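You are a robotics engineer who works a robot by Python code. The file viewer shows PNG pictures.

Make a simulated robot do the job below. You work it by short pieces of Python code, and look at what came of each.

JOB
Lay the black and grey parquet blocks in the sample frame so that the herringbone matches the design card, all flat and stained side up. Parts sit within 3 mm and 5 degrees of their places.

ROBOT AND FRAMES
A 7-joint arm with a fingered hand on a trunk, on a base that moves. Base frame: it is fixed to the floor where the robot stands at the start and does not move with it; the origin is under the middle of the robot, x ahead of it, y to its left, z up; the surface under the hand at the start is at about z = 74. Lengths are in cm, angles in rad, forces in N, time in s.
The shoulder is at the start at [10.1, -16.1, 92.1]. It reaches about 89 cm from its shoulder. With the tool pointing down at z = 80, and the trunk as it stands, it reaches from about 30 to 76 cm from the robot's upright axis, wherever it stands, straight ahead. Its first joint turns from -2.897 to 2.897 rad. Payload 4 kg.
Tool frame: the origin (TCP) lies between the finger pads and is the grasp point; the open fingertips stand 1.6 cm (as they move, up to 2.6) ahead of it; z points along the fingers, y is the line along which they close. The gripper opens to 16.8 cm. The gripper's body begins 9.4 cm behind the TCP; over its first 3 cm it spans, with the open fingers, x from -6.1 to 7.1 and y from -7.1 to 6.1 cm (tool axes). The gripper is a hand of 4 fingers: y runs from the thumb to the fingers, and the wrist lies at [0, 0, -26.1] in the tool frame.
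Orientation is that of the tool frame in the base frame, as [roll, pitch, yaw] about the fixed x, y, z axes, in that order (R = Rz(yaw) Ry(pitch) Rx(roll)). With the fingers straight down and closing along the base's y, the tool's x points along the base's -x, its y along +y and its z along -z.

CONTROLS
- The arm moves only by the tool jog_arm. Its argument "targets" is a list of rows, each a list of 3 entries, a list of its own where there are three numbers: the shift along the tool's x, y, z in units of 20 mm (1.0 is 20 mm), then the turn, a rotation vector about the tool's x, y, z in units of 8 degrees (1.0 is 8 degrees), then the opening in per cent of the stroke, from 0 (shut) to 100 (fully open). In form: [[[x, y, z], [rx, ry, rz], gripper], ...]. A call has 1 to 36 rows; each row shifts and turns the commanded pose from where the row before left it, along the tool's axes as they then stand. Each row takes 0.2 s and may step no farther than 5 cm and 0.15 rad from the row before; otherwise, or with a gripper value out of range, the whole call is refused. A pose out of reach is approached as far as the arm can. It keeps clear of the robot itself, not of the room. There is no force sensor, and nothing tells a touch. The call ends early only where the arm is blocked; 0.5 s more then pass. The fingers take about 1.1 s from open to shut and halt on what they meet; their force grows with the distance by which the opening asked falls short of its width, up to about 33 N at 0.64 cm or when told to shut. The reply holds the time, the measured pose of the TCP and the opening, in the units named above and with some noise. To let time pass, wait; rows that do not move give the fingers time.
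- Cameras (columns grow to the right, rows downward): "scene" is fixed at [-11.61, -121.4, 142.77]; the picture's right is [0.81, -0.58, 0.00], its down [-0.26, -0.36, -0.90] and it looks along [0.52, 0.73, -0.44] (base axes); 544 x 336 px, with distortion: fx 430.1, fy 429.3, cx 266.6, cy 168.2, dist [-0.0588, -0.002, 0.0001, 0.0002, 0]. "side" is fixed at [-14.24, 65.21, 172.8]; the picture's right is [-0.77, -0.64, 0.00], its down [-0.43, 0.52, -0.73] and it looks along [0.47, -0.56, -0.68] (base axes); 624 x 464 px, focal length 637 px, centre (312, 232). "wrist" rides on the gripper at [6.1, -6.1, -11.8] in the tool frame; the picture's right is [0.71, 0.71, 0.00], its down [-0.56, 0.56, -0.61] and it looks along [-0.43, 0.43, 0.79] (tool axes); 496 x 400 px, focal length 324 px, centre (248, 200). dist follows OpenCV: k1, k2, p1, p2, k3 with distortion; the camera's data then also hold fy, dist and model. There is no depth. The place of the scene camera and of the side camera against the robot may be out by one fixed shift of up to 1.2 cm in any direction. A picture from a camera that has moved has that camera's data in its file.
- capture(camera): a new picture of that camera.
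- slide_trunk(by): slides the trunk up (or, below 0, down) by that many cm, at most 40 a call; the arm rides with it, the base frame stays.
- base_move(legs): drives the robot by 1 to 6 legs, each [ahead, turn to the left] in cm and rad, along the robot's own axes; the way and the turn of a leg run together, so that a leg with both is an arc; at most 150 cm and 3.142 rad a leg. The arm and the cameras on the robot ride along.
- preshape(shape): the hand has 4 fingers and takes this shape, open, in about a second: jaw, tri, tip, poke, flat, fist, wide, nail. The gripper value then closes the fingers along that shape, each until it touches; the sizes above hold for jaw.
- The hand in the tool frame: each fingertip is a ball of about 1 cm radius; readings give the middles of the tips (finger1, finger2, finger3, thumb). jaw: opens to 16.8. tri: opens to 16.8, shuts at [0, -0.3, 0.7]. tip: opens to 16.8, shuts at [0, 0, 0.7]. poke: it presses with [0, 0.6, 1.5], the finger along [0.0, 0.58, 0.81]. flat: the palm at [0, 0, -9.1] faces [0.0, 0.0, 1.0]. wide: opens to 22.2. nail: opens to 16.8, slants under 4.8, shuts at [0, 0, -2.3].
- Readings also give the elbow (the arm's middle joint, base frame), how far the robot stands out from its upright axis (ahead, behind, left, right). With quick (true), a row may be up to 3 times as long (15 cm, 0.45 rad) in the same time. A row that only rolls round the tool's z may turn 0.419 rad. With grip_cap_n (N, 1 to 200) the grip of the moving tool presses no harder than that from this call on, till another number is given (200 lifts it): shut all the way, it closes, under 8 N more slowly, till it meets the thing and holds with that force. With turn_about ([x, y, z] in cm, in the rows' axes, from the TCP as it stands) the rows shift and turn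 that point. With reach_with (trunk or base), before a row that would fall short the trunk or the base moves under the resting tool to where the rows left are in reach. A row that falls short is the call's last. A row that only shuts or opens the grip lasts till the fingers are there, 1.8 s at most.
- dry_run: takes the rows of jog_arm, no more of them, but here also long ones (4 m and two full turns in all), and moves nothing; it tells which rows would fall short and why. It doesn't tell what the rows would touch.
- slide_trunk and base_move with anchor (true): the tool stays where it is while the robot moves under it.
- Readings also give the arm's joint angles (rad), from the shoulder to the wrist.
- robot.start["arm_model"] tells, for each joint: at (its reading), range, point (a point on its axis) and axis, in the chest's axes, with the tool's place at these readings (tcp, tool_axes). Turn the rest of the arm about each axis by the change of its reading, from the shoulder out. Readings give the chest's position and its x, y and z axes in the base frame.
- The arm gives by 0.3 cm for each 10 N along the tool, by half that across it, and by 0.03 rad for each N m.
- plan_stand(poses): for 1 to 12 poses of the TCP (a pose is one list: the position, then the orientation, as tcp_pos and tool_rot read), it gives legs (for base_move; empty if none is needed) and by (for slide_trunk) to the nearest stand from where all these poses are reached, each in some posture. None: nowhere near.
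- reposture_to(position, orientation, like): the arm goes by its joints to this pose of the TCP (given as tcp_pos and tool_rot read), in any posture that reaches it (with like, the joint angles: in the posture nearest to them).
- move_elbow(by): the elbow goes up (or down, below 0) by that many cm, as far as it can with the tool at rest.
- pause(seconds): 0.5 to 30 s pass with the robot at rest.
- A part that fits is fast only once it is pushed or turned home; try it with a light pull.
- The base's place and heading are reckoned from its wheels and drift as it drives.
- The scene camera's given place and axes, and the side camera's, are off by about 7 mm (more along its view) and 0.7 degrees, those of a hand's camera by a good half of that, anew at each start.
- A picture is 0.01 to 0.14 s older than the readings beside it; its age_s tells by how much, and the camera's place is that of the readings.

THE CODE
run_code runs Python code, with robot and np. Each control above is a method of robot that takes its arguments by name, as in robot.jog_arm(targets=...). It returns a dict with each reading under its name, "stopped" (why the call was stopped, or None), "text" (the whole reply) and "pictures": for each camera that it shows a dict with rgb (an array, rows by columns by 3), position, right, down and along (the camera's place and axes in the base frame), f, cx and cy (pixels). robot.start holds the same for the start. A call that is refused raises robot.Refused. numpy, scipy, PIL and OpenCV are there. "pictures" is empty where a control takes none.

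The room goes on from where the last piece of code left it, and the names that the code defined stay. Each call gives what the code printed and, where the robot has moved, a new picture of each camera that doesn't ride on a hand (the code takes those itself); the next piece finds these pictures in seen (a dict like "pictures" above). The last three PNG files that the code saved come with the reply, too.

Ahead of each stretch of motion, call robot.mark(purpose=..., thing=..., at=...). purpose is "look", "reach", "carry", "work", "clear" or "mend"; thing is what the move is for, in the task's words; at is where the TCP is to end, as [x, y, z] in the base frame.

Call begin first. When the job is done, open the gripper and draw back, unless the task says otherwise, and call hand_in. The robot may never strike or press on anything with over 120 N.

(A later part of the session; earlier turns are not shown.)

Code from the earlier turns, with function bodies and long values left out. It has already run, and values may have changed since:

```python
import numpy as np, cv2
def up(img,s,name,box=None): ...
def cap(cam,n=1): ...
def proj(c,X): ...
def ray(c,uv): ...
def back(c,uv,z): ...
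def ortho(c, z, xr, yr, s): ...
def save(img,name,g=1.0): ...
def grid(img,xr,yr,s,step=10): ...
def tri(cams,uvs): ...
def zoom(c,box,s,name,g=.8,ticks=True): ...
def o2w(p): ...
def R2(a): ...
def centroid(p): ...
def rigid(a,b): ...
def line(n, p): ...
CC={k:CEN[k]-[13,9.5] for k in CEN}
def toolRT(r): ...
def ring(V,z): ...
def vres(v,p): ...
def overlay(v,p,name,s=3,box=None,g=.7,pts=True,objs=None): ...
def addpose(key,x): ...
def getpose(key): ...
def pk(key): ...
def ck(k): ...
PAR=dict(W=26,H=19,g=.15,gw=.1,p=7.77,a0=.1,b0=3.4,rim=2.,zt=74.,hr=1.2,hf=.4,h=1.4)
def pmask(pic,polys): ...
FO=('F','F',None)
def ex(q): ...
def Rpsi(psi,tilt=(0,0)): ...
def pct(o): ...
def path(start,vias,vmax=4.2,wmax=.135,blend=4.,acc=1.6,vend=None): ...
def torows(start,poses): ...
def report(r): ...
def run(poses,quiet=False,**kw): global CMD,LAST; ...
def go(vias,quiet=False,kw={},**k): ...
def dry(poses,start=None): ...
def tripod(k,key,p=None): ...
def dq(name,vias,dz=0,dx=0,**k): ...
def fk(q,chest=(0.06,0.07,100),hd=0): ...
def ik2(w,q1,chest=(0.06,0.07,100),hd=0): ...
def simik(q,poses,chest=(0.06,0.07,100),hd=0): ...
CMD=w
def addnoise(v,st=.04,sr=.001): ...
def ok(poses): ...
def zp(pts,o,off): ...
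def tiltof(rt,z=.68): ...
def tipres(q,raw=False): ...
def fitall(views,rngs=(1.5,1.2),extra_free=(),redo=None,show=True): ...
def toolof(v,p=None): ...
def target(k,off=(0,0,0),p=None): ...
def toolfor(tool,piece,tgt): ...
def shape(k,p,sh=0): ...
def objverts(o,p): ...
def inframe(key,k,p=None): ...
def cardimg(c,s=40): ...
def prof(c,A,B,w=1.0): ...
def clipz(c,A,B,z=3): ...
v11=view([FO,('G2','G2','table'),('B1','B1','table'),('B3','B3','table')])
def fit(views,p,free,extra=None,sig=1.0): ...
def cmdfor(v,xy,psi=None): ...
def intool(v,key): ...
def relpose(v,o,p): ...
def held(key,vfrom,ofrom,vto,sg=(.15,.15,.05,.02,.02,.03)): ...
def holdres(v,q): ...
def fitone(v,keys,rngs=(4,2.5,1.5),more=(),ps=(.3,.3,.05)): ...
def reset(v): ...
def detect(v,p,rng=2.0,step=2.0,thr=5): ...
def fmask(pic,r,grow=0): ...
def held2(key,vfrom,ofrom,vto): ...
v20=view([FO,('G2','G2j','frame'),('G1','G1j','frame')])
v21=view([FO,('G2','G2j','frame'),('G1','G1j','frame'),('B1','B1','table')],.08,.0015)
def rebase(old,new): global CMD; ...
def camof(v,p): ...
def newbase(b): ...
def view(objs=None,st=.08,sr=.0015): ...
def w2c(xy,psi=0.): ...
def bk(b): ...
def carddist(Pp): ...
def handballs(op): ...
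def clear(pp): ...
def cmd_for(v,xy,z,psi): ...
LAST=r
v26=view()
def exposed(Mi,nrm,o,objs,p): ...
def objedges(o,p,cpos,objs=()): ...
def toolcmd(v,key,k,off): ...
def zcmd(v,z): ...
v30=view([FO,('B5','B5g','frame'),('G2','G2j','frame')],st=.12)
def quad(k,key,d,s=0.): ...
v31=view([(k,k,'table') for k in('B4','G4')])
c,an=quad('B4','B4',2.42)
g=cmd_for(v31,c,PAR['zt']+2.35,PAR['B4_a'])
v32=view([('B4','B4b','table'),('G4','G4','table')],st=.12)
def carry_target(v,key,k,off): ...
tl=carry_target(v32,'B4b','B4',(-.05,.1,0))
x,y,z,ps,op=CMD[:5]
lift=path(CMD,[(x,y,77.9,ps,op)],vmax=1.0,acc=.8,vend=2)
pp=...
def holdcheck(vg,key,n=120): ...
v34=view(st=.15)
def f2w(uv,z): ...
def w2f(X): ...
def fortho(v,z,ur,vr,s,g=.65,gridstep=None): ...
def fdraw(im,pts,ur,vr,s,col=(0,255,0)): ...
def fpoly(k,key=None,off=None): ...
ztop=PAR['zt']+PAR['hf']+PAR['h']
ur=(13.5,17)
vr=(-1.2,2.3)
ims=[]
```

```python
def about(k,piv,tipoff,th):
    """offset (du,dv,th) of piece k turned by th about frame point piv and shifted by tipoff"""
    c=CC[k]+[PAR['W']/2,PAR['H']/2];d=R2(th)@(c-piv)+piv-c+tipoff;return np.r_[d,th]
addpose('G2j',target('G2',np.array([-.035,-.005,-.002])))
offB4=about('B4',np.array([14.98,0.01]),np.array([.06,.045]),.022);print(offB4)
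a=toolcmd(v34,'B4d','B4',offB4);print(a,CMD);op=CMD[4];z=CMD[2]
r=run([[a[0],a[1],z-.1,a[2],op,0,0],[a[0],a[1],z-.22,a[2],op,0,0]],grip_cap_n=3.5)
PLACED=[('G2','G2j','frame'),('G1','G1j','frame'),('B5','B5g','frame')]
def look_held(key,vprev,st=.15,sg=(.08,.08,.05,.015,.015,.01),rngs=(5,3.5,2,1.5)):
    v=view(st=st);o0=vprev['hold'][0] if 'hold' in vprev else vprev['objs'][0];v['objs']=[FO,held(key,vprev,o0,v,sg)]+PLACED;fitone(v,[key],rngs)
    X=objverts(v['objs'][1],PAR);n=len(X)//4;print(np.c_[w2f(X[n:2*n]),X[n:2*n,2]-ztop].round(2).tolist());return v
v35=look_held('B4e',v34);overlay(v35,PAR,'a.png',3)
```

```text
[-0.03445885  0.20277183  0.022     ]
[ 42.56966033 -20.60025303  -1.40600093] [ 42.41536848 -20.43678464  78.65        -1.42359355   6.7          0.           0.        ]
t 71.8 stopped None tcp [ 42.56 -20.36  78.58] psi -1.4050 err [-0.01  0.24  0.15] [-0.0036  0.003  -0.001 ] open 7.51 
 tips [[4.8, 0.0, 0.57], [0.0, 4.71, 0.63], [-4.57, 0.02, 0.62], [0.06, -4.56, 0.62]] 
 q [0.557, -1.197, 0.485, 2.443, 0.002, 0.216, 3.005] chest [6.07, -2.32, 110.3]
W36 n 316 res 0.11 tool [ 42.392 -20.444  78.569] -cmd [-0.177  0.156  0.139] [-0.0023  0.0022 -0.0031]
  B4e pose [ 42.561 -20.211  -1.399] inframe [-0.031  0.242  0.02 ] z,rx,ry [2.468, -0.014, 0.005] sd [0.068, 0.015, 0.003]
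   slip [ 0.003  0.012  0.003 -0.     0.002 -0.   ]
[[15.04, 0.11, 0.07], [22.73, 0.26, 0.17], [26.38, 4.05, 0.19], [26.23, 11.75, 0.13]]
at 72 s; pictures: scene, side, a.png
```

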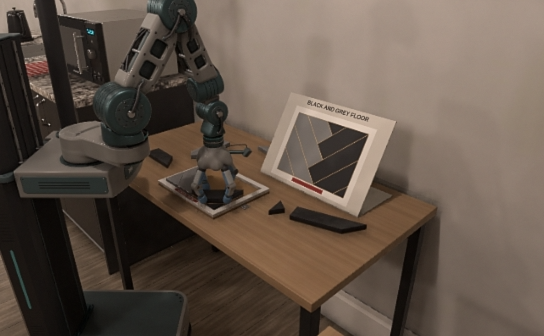

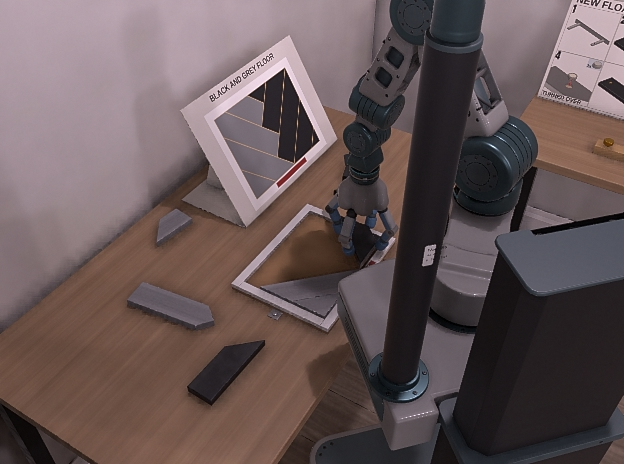

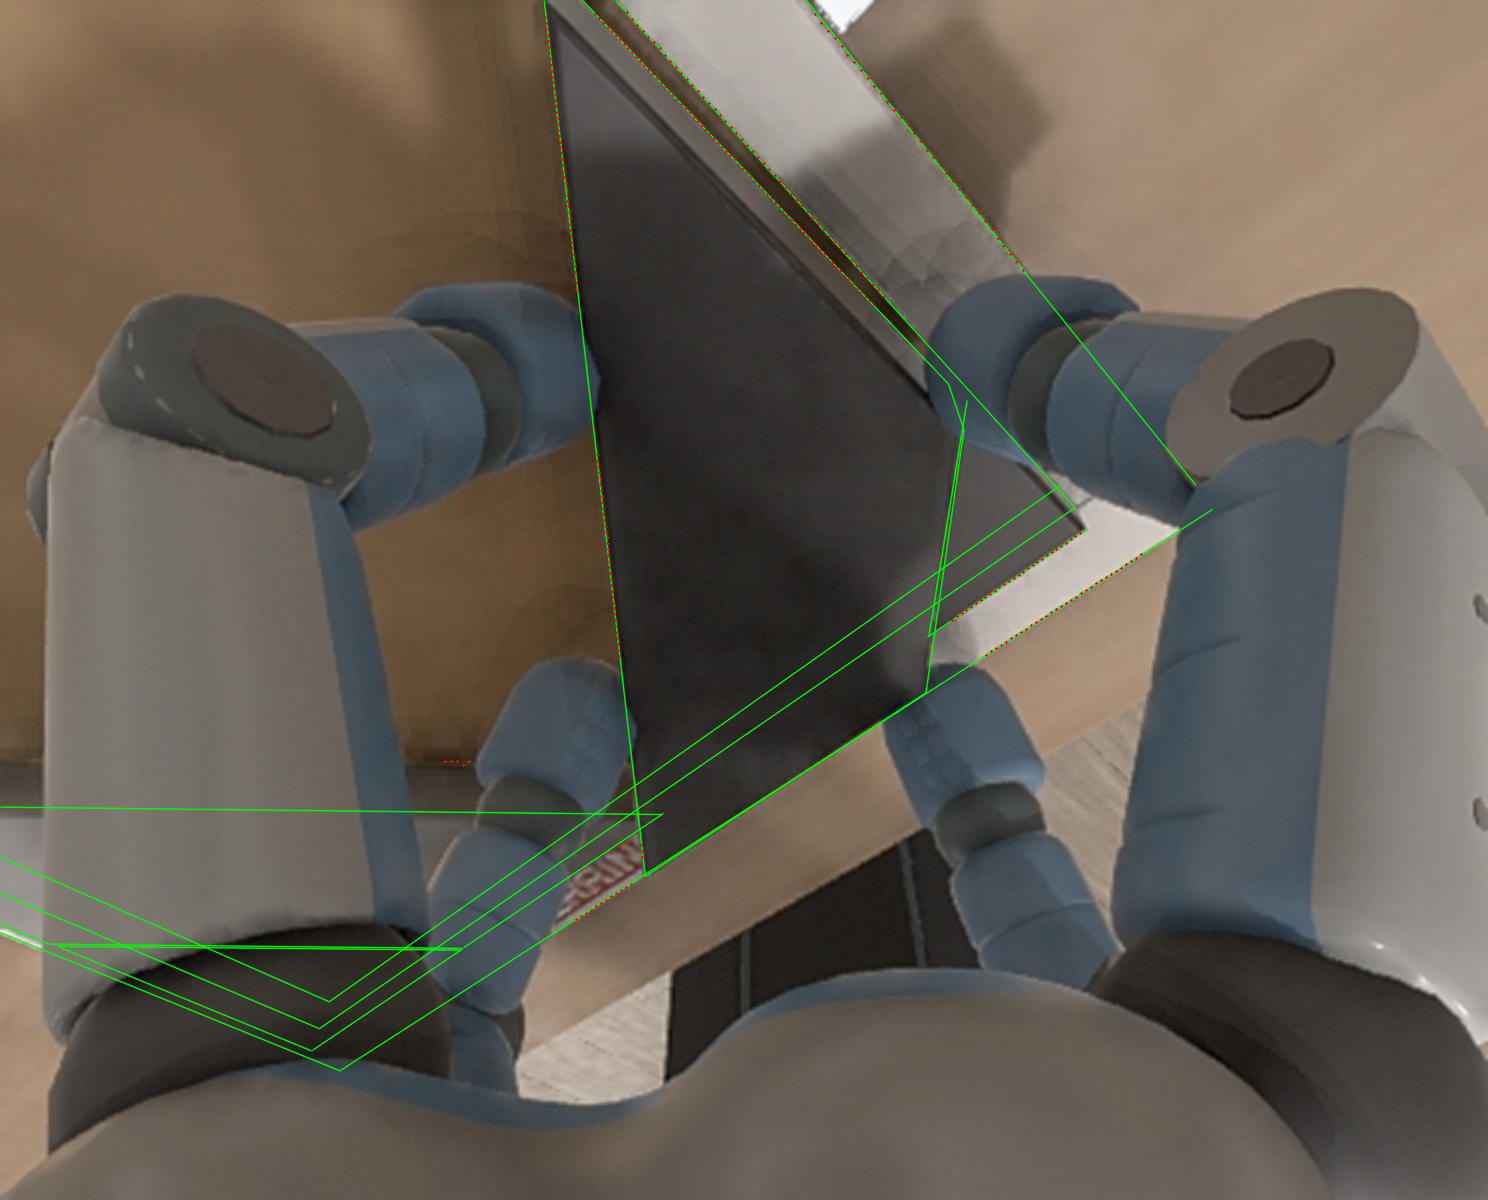

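```python
import inspect
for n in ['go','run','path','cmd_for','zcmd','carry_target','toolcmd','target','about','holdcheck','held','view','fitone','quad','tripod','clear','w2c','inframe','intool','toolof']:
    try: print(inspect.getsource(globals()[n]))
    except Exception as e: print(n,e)
overlay(v35,PAR,'a.png',2)
```

```text
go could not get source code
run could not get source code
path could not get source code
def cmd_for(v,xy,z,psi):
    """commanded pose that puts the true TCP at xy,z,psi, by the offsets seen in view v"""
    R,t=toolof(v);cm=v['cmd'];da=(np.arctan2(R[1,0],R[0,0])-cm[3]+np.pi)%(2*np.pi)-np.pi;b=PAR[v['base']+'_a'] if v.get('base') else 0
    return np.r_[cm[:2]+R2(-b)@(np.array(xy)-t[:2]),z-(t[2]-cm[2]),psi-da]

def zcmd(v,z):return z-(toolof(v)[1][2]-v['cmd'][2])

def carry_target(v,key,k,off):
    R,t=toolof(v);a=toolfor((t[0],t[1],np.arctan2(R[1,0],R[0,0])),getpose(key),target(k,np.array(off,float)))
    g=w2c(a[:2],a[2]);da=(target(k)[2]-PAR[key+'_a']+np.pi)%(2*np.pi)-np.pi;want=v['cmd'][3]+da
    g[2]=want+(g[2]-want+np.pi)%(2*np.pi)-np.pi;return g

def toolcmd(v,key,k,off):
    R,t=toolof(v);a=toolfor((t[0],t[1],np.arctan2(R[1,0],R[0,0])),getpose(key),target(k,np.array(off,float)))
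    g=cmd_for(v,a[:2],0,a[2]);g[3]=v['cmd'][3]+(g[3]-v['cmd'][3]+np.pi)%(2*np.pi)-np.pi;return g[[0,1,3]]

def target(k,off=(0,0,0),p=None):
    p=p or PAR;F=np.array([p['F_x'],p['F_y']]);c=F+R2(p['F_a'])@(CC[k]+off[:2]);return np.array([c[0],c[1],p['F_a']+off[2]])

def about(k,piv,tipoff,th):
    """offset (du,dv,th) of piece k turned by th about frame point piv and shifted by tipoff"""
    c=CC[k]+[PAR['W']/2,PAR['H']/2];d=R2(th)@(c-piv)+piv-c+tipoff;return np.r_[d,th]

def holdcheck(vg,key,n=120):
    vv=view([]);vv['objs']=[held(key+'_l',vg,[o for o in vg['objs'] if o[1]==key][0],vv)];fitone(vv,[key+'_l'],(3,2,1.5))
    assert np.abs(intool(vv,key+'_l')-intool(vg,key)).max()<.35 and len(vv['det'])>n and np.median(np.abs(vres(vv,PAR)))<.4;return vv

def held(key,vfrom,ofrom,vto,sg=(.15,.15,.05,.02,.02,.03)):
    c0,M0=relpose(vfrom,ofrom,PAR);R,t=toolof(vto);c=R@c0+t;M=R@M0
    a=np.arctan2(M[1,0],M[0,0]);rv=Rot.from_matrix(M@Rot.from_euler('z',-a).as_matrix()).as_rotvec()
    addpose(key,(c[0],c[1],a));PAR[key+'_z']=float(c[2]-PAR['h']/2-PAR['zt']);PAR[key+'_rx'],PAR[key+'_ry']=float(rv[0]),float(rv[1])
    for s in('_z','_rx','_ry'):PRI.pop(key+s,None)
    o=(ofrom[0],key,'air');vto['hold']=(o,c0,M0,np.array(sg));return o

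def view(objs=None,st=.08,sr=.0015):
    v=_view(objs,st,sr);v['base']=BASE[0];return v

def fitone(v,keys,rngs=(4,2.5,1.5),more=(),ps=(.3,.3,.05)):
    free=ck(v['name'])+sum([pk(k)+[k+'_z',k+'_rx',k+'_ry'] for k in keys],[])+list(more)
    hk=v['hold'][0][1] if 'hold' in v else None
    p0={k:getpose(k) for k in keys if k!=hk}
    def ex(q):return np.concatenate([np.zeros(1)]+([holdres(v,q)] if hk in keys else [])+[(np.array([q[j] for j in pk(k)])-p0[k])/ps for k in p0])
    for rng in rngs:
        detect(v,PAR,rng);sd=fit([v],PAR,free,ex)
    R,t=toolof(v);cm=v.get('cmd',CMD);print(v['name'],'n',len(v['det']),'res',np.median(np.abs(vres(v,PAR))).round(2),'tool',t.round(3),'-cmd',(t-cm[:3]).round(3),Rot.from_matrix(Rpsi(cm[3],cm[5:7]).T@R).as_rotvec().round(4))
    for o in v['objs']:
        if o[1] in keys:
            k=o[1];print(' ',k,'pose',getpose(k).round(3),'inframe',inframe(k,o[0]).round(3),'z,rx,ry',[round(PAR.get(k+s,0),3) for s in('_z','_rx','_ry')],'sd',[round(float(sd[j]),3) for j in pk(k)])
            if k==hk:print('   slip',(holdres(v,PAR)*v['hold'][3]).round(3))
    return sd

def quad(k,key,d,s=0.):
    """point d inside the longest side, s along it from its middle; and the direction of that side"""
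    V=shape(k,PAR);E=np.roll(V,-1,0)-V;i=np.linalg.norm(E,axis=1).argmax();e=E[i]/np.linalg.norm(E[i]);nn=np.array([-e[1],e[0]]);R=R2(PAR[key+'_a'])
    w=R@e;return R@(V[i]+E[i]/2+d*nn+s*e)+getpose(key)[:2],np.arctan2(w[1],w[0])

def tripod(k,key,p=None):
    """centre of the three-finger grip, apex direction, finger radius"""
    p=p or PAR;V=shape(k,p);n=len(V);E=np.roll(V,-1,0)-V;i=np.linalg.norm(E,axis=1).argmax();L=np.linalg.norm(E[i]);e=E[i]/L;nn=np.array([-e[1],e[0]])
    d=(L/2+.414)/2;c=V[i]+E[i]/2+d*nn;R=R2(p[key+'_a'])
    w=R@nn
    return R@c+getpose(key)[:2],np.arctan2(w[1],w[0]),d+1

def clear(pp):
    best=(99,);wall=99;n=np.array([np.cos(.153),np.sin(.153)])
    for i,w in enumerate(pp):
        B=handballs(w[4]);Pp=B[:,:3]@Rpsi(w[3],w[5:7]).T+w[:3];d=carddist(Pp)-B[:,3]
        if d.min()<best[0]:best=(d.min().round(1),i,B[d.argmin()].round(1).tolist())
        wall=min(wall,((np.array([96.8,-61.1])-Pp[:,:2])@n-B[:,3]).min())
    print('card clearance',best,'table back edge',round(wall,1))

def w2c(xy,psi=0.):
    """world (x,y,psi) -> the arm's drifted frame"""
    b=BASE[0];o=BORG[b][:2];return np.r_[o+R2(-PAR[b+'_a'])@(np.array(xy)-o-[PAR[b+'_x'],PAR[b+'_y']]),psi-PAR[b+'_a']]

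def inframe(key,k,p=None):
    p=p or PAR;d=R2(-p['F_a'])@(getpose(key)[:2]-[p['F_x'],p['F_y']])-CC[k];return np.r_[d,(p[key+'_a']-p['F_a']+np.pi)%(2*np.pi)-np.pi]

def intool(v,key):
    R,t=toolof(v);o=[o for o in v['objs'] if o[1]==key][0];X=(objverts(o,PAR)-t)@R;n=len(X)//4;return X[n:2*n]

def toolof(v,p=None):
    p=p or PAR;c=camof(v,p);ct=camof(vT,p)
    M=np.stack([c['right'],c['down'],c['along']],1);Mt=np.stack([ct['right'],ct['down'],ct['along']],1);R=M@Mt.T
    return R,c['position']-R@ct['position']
at 72 s; pictures: a.png
```

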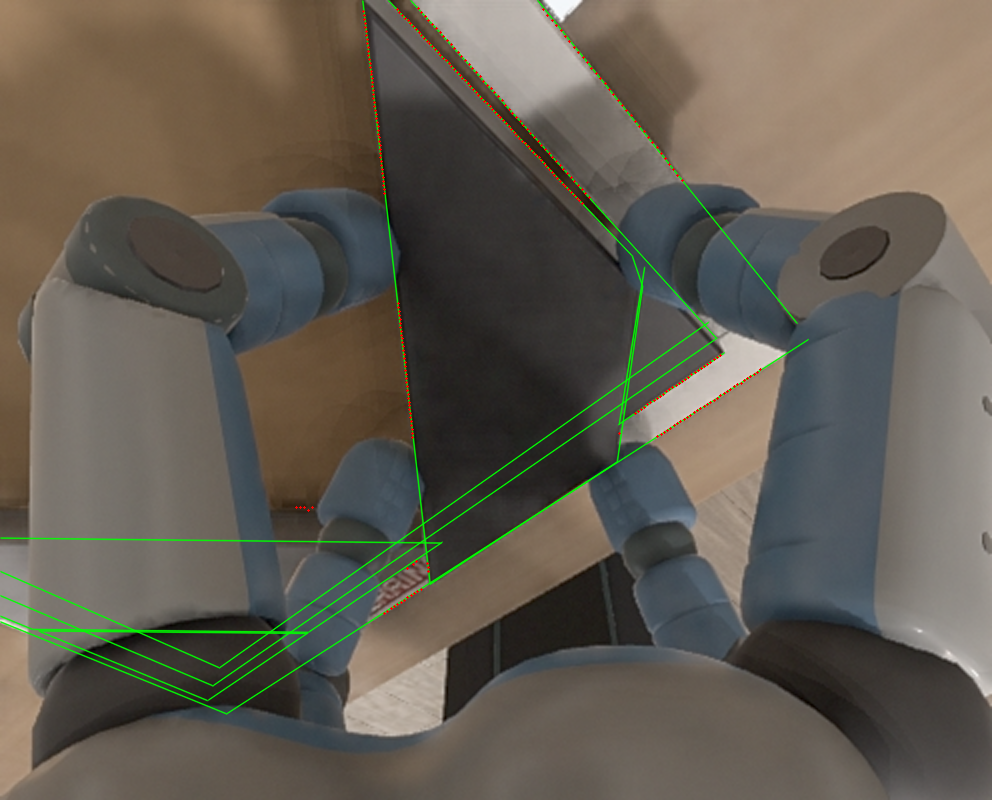

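```python
np.set_printoptions(suppress=True,linewidth=160)
for k in ['G1','G2','B5','B4','B3','G3','B2','G4','B1']:
    print(k,np.round(fpoly(k),2).tolist())
for k,key,_ in PLACED: print(k,key,inframe(key,k).round(3),np.round(fpoly(k,key),2).tolist())
print(np.round(fpoly('B4','B4e'),2).tolist())
R,t=toolof(v35);ft=np.array(LAST['fingertips']);print(w2f(ft@R.T+t).round(2), (ft@R.T+t)[:,2].round(2))
print(toolcmd(v35,'B4e','B4',offB4),CMD, zcmd(v35,78.1))
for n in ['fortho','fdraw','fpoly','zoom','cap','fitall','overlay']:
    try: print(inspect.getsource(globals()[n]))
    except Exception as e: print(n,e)
```

```text
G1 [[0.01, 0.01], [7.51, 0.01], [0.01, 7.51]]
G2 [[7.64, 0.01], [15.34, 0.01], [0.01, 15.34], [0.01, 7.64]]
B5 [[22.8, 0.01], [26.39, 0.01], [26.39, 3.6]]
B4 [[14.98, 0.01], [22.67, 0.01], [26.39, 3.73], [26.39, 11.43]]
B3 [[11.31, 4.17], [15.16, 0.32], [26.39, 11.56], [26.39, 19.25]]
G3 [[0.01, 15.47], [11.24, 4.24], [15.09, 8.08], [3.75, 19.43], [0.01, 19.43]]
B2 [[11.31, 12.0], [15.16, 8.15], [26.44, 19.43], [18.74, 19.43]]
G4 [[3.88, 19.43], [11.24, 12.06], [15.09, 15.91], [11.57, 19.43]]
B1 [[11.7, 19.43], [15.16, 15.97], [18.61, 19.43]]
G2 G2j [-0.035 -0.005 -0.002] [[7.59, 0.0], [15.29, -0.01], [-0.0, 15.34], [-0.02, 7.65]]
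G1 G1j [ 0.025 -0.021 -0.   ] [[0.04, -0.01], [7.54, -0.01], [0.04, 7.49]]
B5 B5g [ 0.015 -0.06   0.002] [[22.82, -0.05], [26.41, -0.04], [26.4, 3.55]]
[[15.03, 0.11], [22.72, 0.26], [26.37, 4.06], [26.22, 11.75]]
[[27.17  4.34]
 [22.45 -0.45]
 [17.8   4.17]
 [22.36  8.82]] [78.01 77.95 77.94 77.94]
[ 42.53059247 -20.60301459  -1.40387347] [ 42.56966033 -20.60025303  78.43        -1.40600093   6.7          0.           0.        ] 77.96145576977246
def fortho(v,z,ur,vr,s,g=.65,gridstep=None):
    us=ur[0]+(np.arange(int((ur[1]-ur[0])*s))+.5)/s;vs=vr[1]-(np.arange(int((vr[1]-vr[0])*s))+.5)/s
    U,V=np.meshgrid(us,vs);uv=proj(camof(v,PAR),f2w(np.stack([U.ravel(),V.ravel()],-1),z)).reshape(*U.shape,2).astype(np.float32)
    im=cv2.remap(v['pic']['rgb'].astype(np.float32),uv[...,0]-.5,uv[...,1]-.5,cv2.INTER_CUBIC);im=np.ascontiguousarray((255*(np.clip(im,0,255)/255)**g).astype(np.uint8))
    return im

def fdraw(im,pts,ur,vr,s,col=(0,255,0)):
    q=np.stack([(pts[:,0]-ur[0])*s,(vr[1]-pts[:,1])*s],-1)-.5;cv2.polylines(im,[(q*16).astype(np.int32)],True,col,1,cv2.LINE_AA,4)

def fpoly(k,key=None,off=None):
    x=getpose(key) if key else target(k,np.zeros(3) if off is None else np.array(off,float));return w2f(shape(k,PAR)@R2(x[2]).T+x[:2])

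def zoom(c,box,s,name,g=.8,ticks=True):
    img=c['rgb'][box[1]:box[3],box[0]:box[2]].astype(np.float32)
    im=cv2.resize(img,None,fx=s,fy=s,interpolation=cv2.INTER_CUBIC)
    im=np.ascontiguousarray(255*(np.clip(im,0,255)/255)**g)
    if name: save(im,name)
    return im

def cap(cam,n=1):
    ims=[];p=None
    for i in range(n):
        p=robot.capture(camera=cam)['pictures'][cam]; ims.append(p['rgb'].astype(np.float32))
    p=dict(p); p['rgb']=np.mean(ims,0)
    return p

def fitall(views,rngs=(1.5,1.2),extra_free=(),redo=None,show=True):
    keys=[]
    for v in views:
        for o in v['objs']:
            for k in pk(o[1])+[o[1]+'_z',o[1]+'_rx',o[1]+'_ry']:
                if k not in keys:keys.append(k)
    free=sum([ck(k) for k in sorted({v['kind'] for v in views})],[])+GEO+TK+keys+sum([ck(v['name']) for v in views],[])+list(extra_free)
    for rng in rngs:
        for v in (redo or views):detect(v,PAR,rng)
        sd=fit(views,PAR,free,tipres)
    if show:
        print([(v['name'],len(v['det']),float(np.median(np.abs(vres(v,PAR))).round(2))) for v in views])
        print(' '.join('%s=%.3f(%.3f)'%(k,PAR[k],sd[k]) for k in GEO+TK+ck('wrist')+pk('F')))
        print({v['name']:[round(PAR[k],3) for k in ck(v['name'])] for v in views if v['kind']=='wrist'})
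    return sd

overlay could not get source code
at 72 s; pictures: none, as the robot has not moved
```

```python
offB4=about('B4',np.array([14.98,0.01]),np.array([0.11,0.09]),0.05);print(offB4,fpoly('B4',off=offB4).round(2).tolist())
g=toolcmd(v35,'B4e','B4',offB4);print(g)
robot.mark(purpose='carry',thing='black trapezoid block',at=[g[0],g[1],78.0])
go([[g[0],g[1],78.43,g[2],6.7,0,0]])
v36=look_held('B4f',v35);overlay(v36,PAR,'a.png',2)
```

```text
[-0.10965955  0.44550192  0.05      ] [[15.09, 0.1], [22.77, 0.49], [26.3, 4.39], [25.92, 12.07]]
[ 42.7658924  -20.49686728  -1.37587347]
t 72.7 stopped None tcp [ 42.62 -20.33  78.56] psi -1.3750 err [-0.15  0.17  0.13] [-0.0036  0.002  -0.0009] open 7.46 
 tips [[4.8, 0.0, 0.57], [0.0, 4.71, 0.63], [-4.71, 0.04, 0.69], [-0.02, -4.64, 0.68]] 
 q [0.586, -1.237, 0.487, 2.419, 0.002, 0.239, 2.985] chest [6.23, -2.38, 110.25]
W37 n 330 res 0.11 tool [ 42.577 -20.394  78.534] -cmd [-0.189  0.102  0.104] [-0.0045  0.0009 -0.0013]
  B4f pose [ 42.734 -20.16   -1.371] inframe [-0.055  0.421  0.048] z,rx,ry [2.433, -0.016, 0.007] sd [0.067, 0.015, 0.003]
   slip [ 0.004  0.002  0.    -0.001  0.003  0.   ]
[[15.14, 0.08, 0.04], [22.83, 0.45, 0.15], [26.37, 4.35, 0.16], [26.0, 12.04, 0.08]]
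at 73 s; pictures: scene, side, a.png
```

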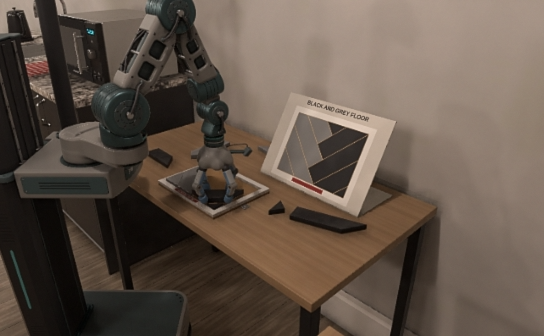

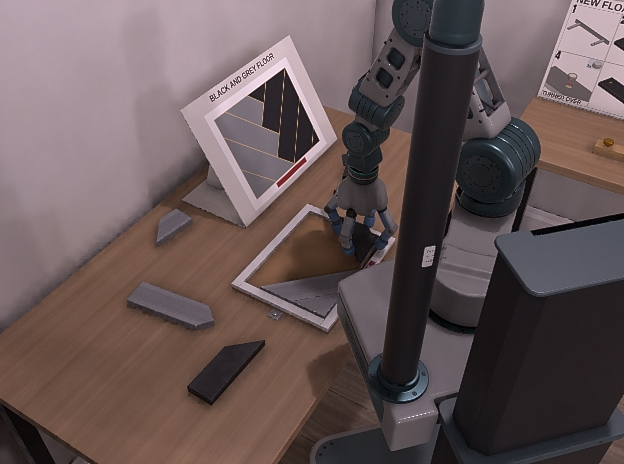

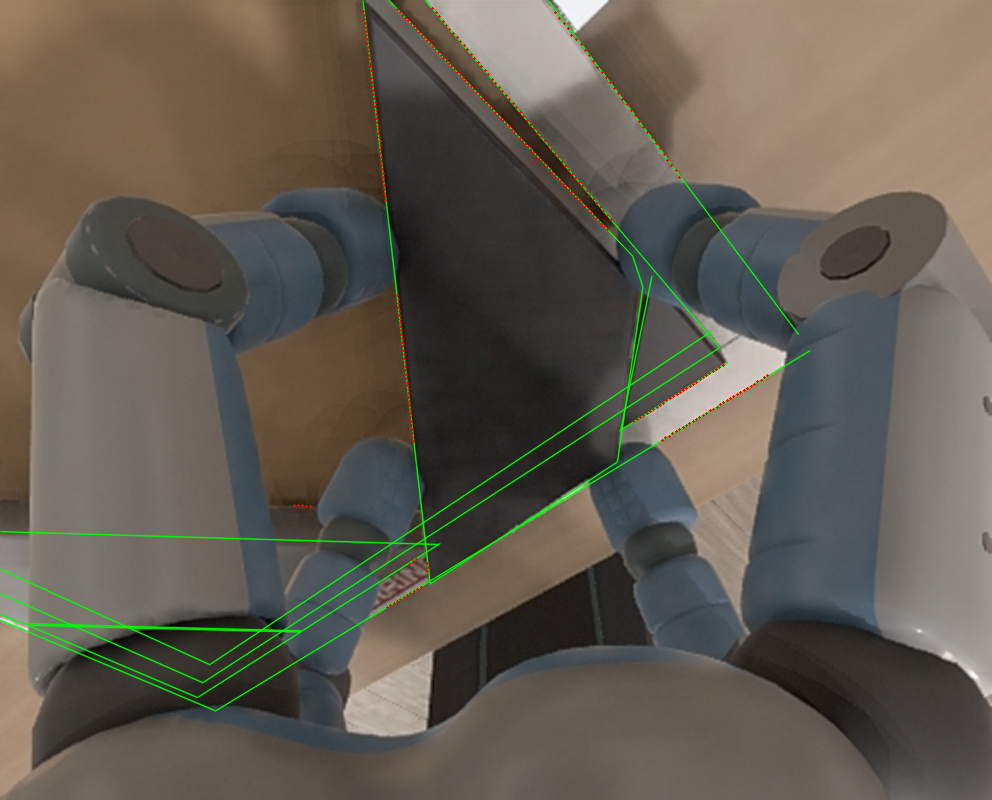

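```python
g=toolcmd(v36,'B4f','B4',offB4);print(g,CMD)
go([[g[0],g[1],78.08,g[2],6.7,0,0]])
v37=look_held('B4g',v36);overlay(v37,PAR,'a.png',2)
```

```text
[ 42.78184929 -20.43923968  -1.3738789 ] [ 42.7658924  -20.49686728  78.43        -1.37587347   6.7          0.           0.        ]
t 73.4 stopped None tcp [ 42.73 -20.23  78.15] psi -1.3750 err [-0.05  0.21  0.07] [-0.0056  0.002   0.0011] open 7.46 
 tips [[4.8, 0.0, 0.57], [0.0, 4.71, 0.63], [-4.71, 0.04, 0.69], [-0.02, -4.64, 0.68]] 
 q [0.585, -1.236, 0.503, 2.416, 0.002, 0.227, 2.986] chest [6.21, -2.39, 110.25]
W38 n 363 res 0.12 tool [ 42.631 -20.353  78.224] -cmd [-0.151  0.086  0.144] [-0.0071  0.0008  0.0012]
  B4g pose [ 42.783 -20.121  -1.371] inframe [-0.086  0.476  0.047] z,rx,ry [2.103, -0.019, 0.004] sd [0.068, 0.014, 0.003]
   slip [0.001 0.001 0.019 0.005 0.004 0.   ]
[[15.11, 0.15, -0.33], [22.8, 0.51, -0.19], [26.34, 4.4, -0.15], [25.98, 12.09, -0.22]]
at 73 s; pictures: scene, side, a.png
```

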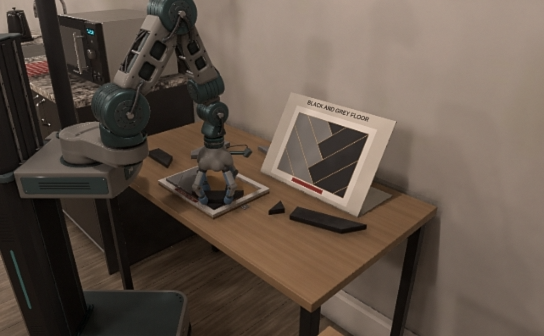

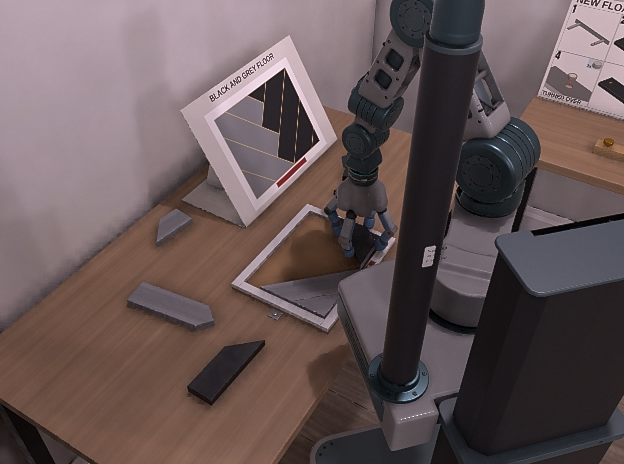

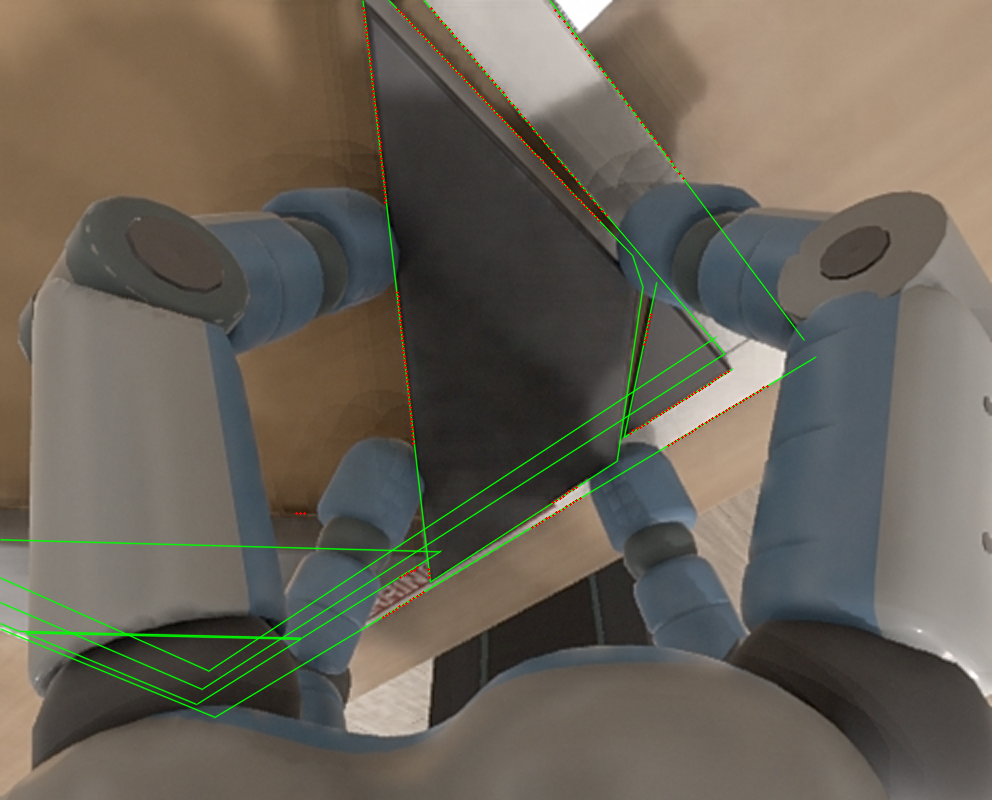

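```python
robot.mark(purpose='clear',thing='black trapezoid block',at=list(CMD[:3]))
c=CMD.copy();c1=c.copy();c1[4]=9.0
run([c,c1],grip_cap_n=1.5)
v38=view();addpose('B4h',getpose('B4g'));v38['objs']=[FO,('B4','B4h','frame')]+PLACED;fitone(v38,['B4h'],(6,4,2.5,1.5))
print(fpoly('B4','B4h').round(2).tolist());overlay(v38,PAR,'a.png',2)
```

```text
t 74.5 stopped None tcp [ 42.74 -20.22  78.17] psi -1.3750 err [-0.04  0.22  0.09] [-0.0036  0.002   0.0011] open 8.9 
 tips [[5.42, 0.01, 0.73], [-0.03, 5.39, 0.63], [-5.35, 0.0, 0.61], [-0.01, -5.45, 0.69]] 
 q [0.585, -1.236, 0.501, 2.416, 0.002, 0.227, 2.986] chest [6.21, -2.39, 110.25]
W39 n 409 res 0.14 tool [ 42.641 -20.306  78.233] -cmd [-0.141  0.133  0.153] [-0.0069  0.0012  0.0014]
  B4h pose [ 42.868 -19.985  -1.357] inframe [-0.207  0.58   0.061] z,rx,ry [0, 0, 0] sd [0.253, 0.163, 0.002]
[[15.04, 0.16], [22.72, 0.63], [26.21, 4.57], [25.74, 12.25]]
at 75 s; pictures: scene, side, a.png
```

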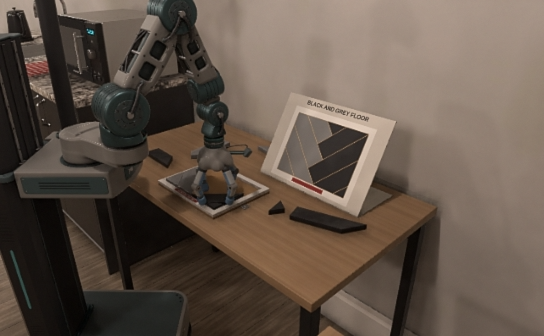

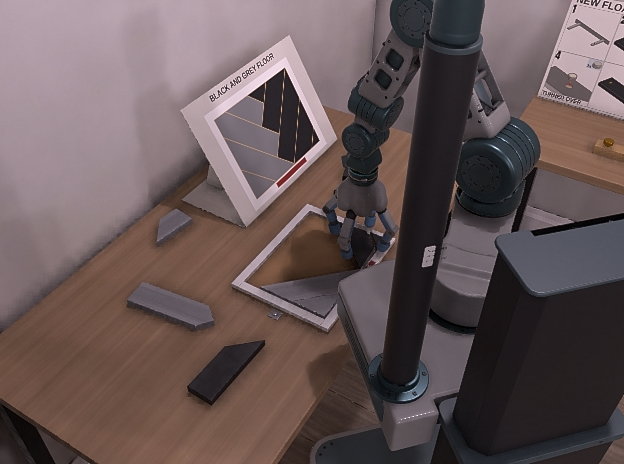

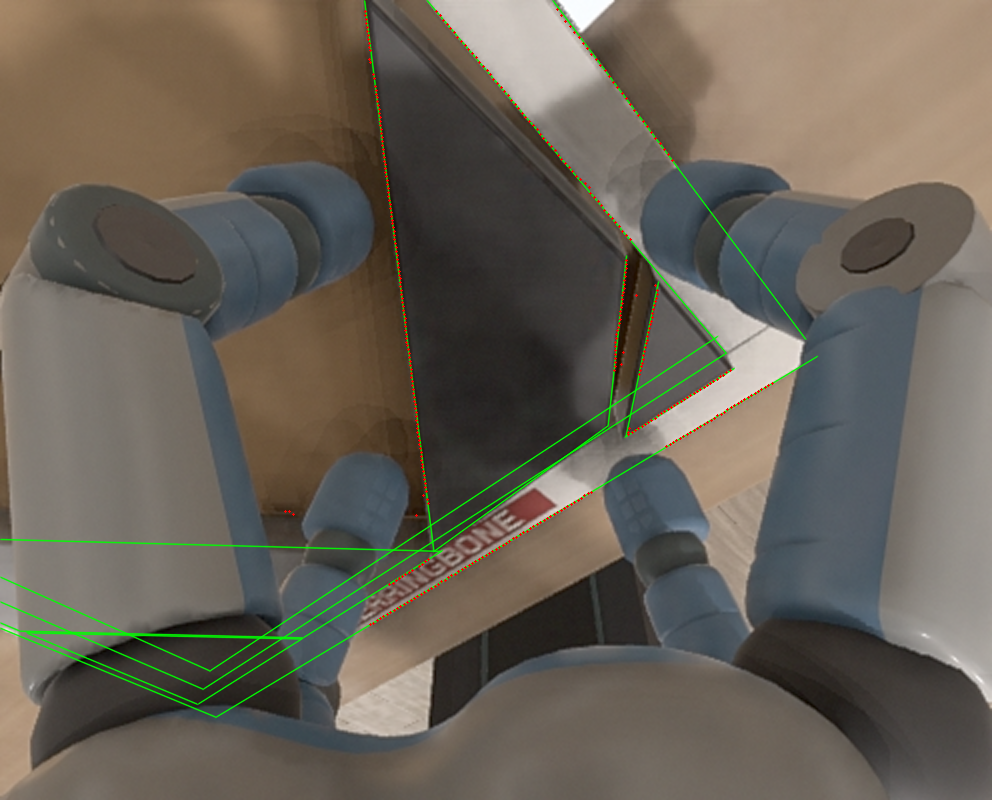

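```python
R,t=toolof(v38);c0=w2f(t[None])[0];pc=(c0[0]-c0[1])/2**.5;d=14.04-pc;print(c0,pc,d)
c1=c0+d*np.array([1,-1])/2**.5
g=cmd_for(v38,f2w(c1[None],0)[0,:2],77.72,-1.398);print(g)
robot.mark(purpose='work',thing='black trapezoid block',at=list(g[:3]))
a=CMD.copy();a[2]=g[2]
b=np.r_[g,9.0,0,0]
m=a.copy();m[:2]=a[:2]+.15*(b[:2]-a[:2])
m2=a+(b-a)*.55
m3=a+(b-a)*.85
run([m,m2,m3,b],grip_cap_n=8)
v39=view();addpose('B4i',target('B4'));v39['objs']=[FO,('B4','B4i','frame')]+PLACED;fitone(v39,['B4i'],(4,2.5,1.5))
print(fpoly('B4','B4i').round(2).tolist());overlay(v39,PAR,'a.png',2)
```

```text
[22.27379548  4.53201819] 12.545331033576947 1.4946689664230526
[ 41.89544593 -21.64270318  77.56692363  -1.39655521]
t 75.6 stopped None tcp [ 41.91 -21.28  77.75] psi -1.3910 err [0.01 0.36 0.18] [ 0.0036 -0.001  -0.0056] open 9.11 
 tips [[5.42, 0.01, 0.73], [-0.03, 5.39, 0.63], [-5.55, -0.06, 0.71], [0.06, -5.6, 0.7]] 
 q [0.613, -1.223, 0.513, 2.431, -0.003, 0.194, 2.962] chest [6.22, -2.36, 110.26]
W40 n 480 res 0.16 tool [ 41.893 -21.342  77.815] -cmd [-0.002  0.301  0.248] [ 0.0033 -0.0025 -0.0064]
  B4i pose [ 42.476 -20.174  -1.384] inframe [-0.079  0.165  0.035] z,rx,ry [0, 0, 0] sd [0.019, 0.024, 0.002]
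[[15.05, -0.07], [22.74, 0.2], [26.33, 4.04], [26.06, 11.73]]
at 76 s; pictures: scene, side, a.png
```

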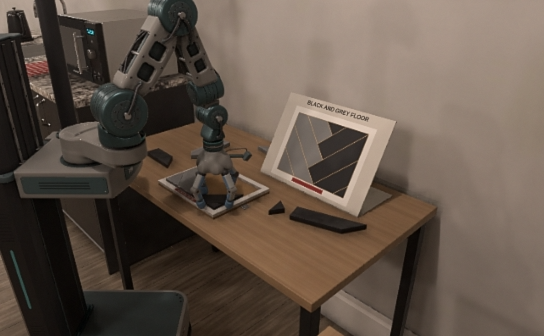

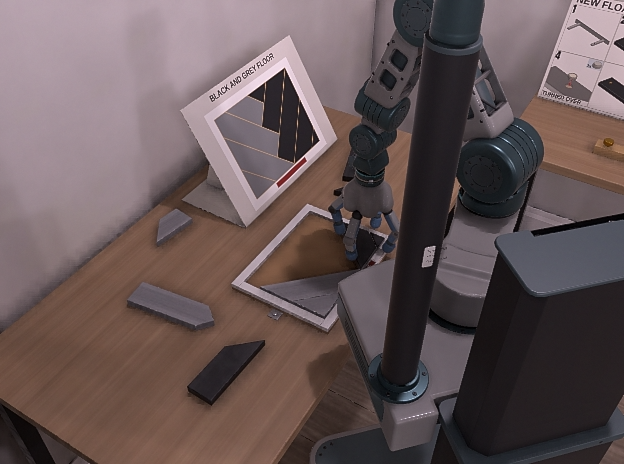

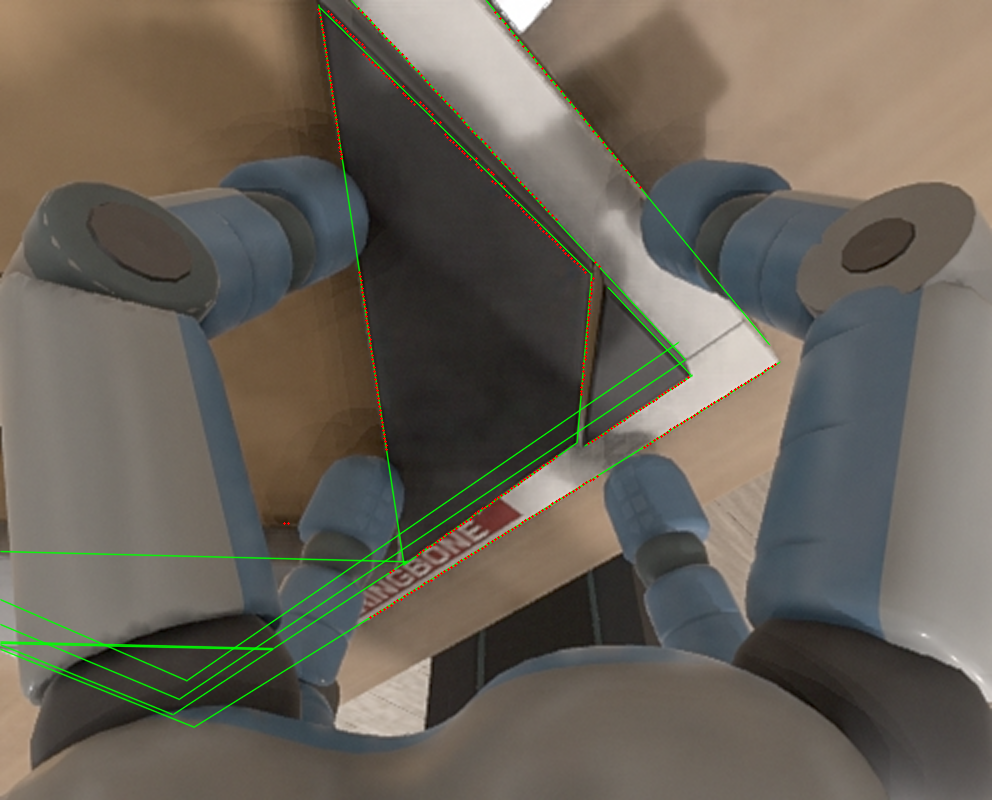

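```python
print(LAST["joints allow a turn about the tool's z of"])
a=CMD.copy();dw=R2(PAR['F_a']-PAR['Sb_a'])@np.array([-.25,-.55]);d1=R2(PAR['F_a']-PAR['Sb_a'])@np.array([-.2,-.15])
m=a.copy();m[:2]+=d1;m[3]-=.032
b=a.copy();b[:2]+=dw;b[3]-=.035
run([m,(m+b)/2,b],grip_cap_n=12)
v40=view();addpose('B4j',target('B4'));v40['objs']=[FO,('B4','B4j','frame')]+PLACED;fitone(v40,['B4j'],(4,2.5,1.5))
print(fpoly('B4','B4j').round(2).tolist());overlay(v40,PAR,'a.png',2)
```

```text
[0.0, -5.934]
t 76.7 stopped None tcp [ 41.49 -21.22  77.74] psi -1.4340 err [0.18 0.26 0.17] [ 0.0046 -0.001   0.0024] open 9.11 
 tips [[5.42, 0.01, 0.73], [-0.03, 5.39, 0.63], [-5.55, -0.06, 0.71], [0.06, -5.6, 0.7]] 
 q [0.611, -1.225, 0.504, 2.45, -0.003, 0.183, 3.009] chest [6.23, -2.37, 110.25]
W41 n 353 res 0.11 tool [ 41.325 -21.24   77.687] -cmd [0.01  0.238 0.12 ] [ 0.0038 -0.001   0.0008]
  B4j pose [ 42.329 -20.389  -1.409] inframe [ 0.11  -0.013  0.01 ] z,rx,ry [0, 0, 0] sd [0.017, 0.033, 0.002]
[[15.13, -0.07], [22.82, 0.0], [26.51, 3.76], [26.43, 11.46]]
at 77 s; pictures: scene, side, a.png
```

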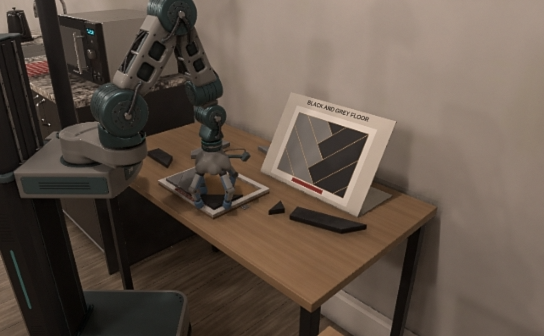

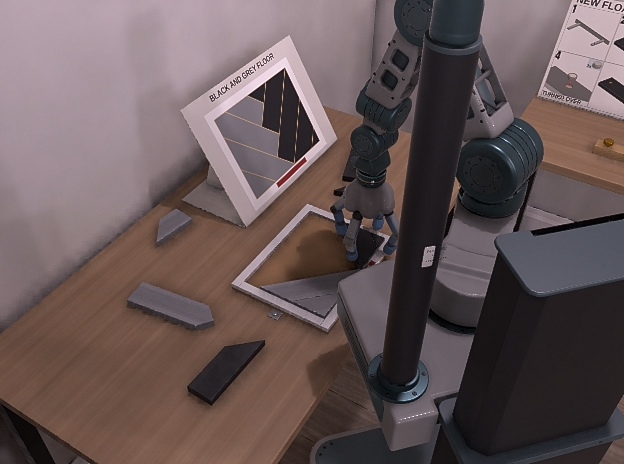

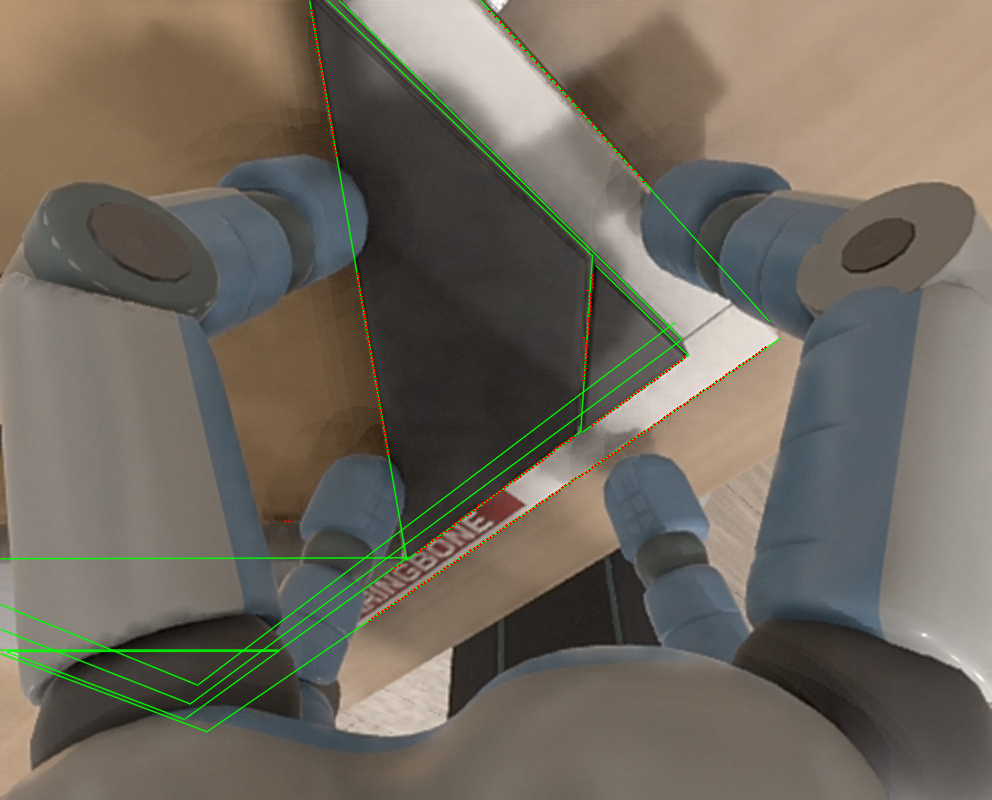

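```python
ur=(13,29);vr=(-3,14)
im=fortho(v40,ztop,ur,vr,55,g=.55)
save(im,'a.png')
zoom(v40['pic'],(140,0,400,290),3.5,'b.png',g=.55);
```

```text
at 77 s; pictures: a.png, b.png
```

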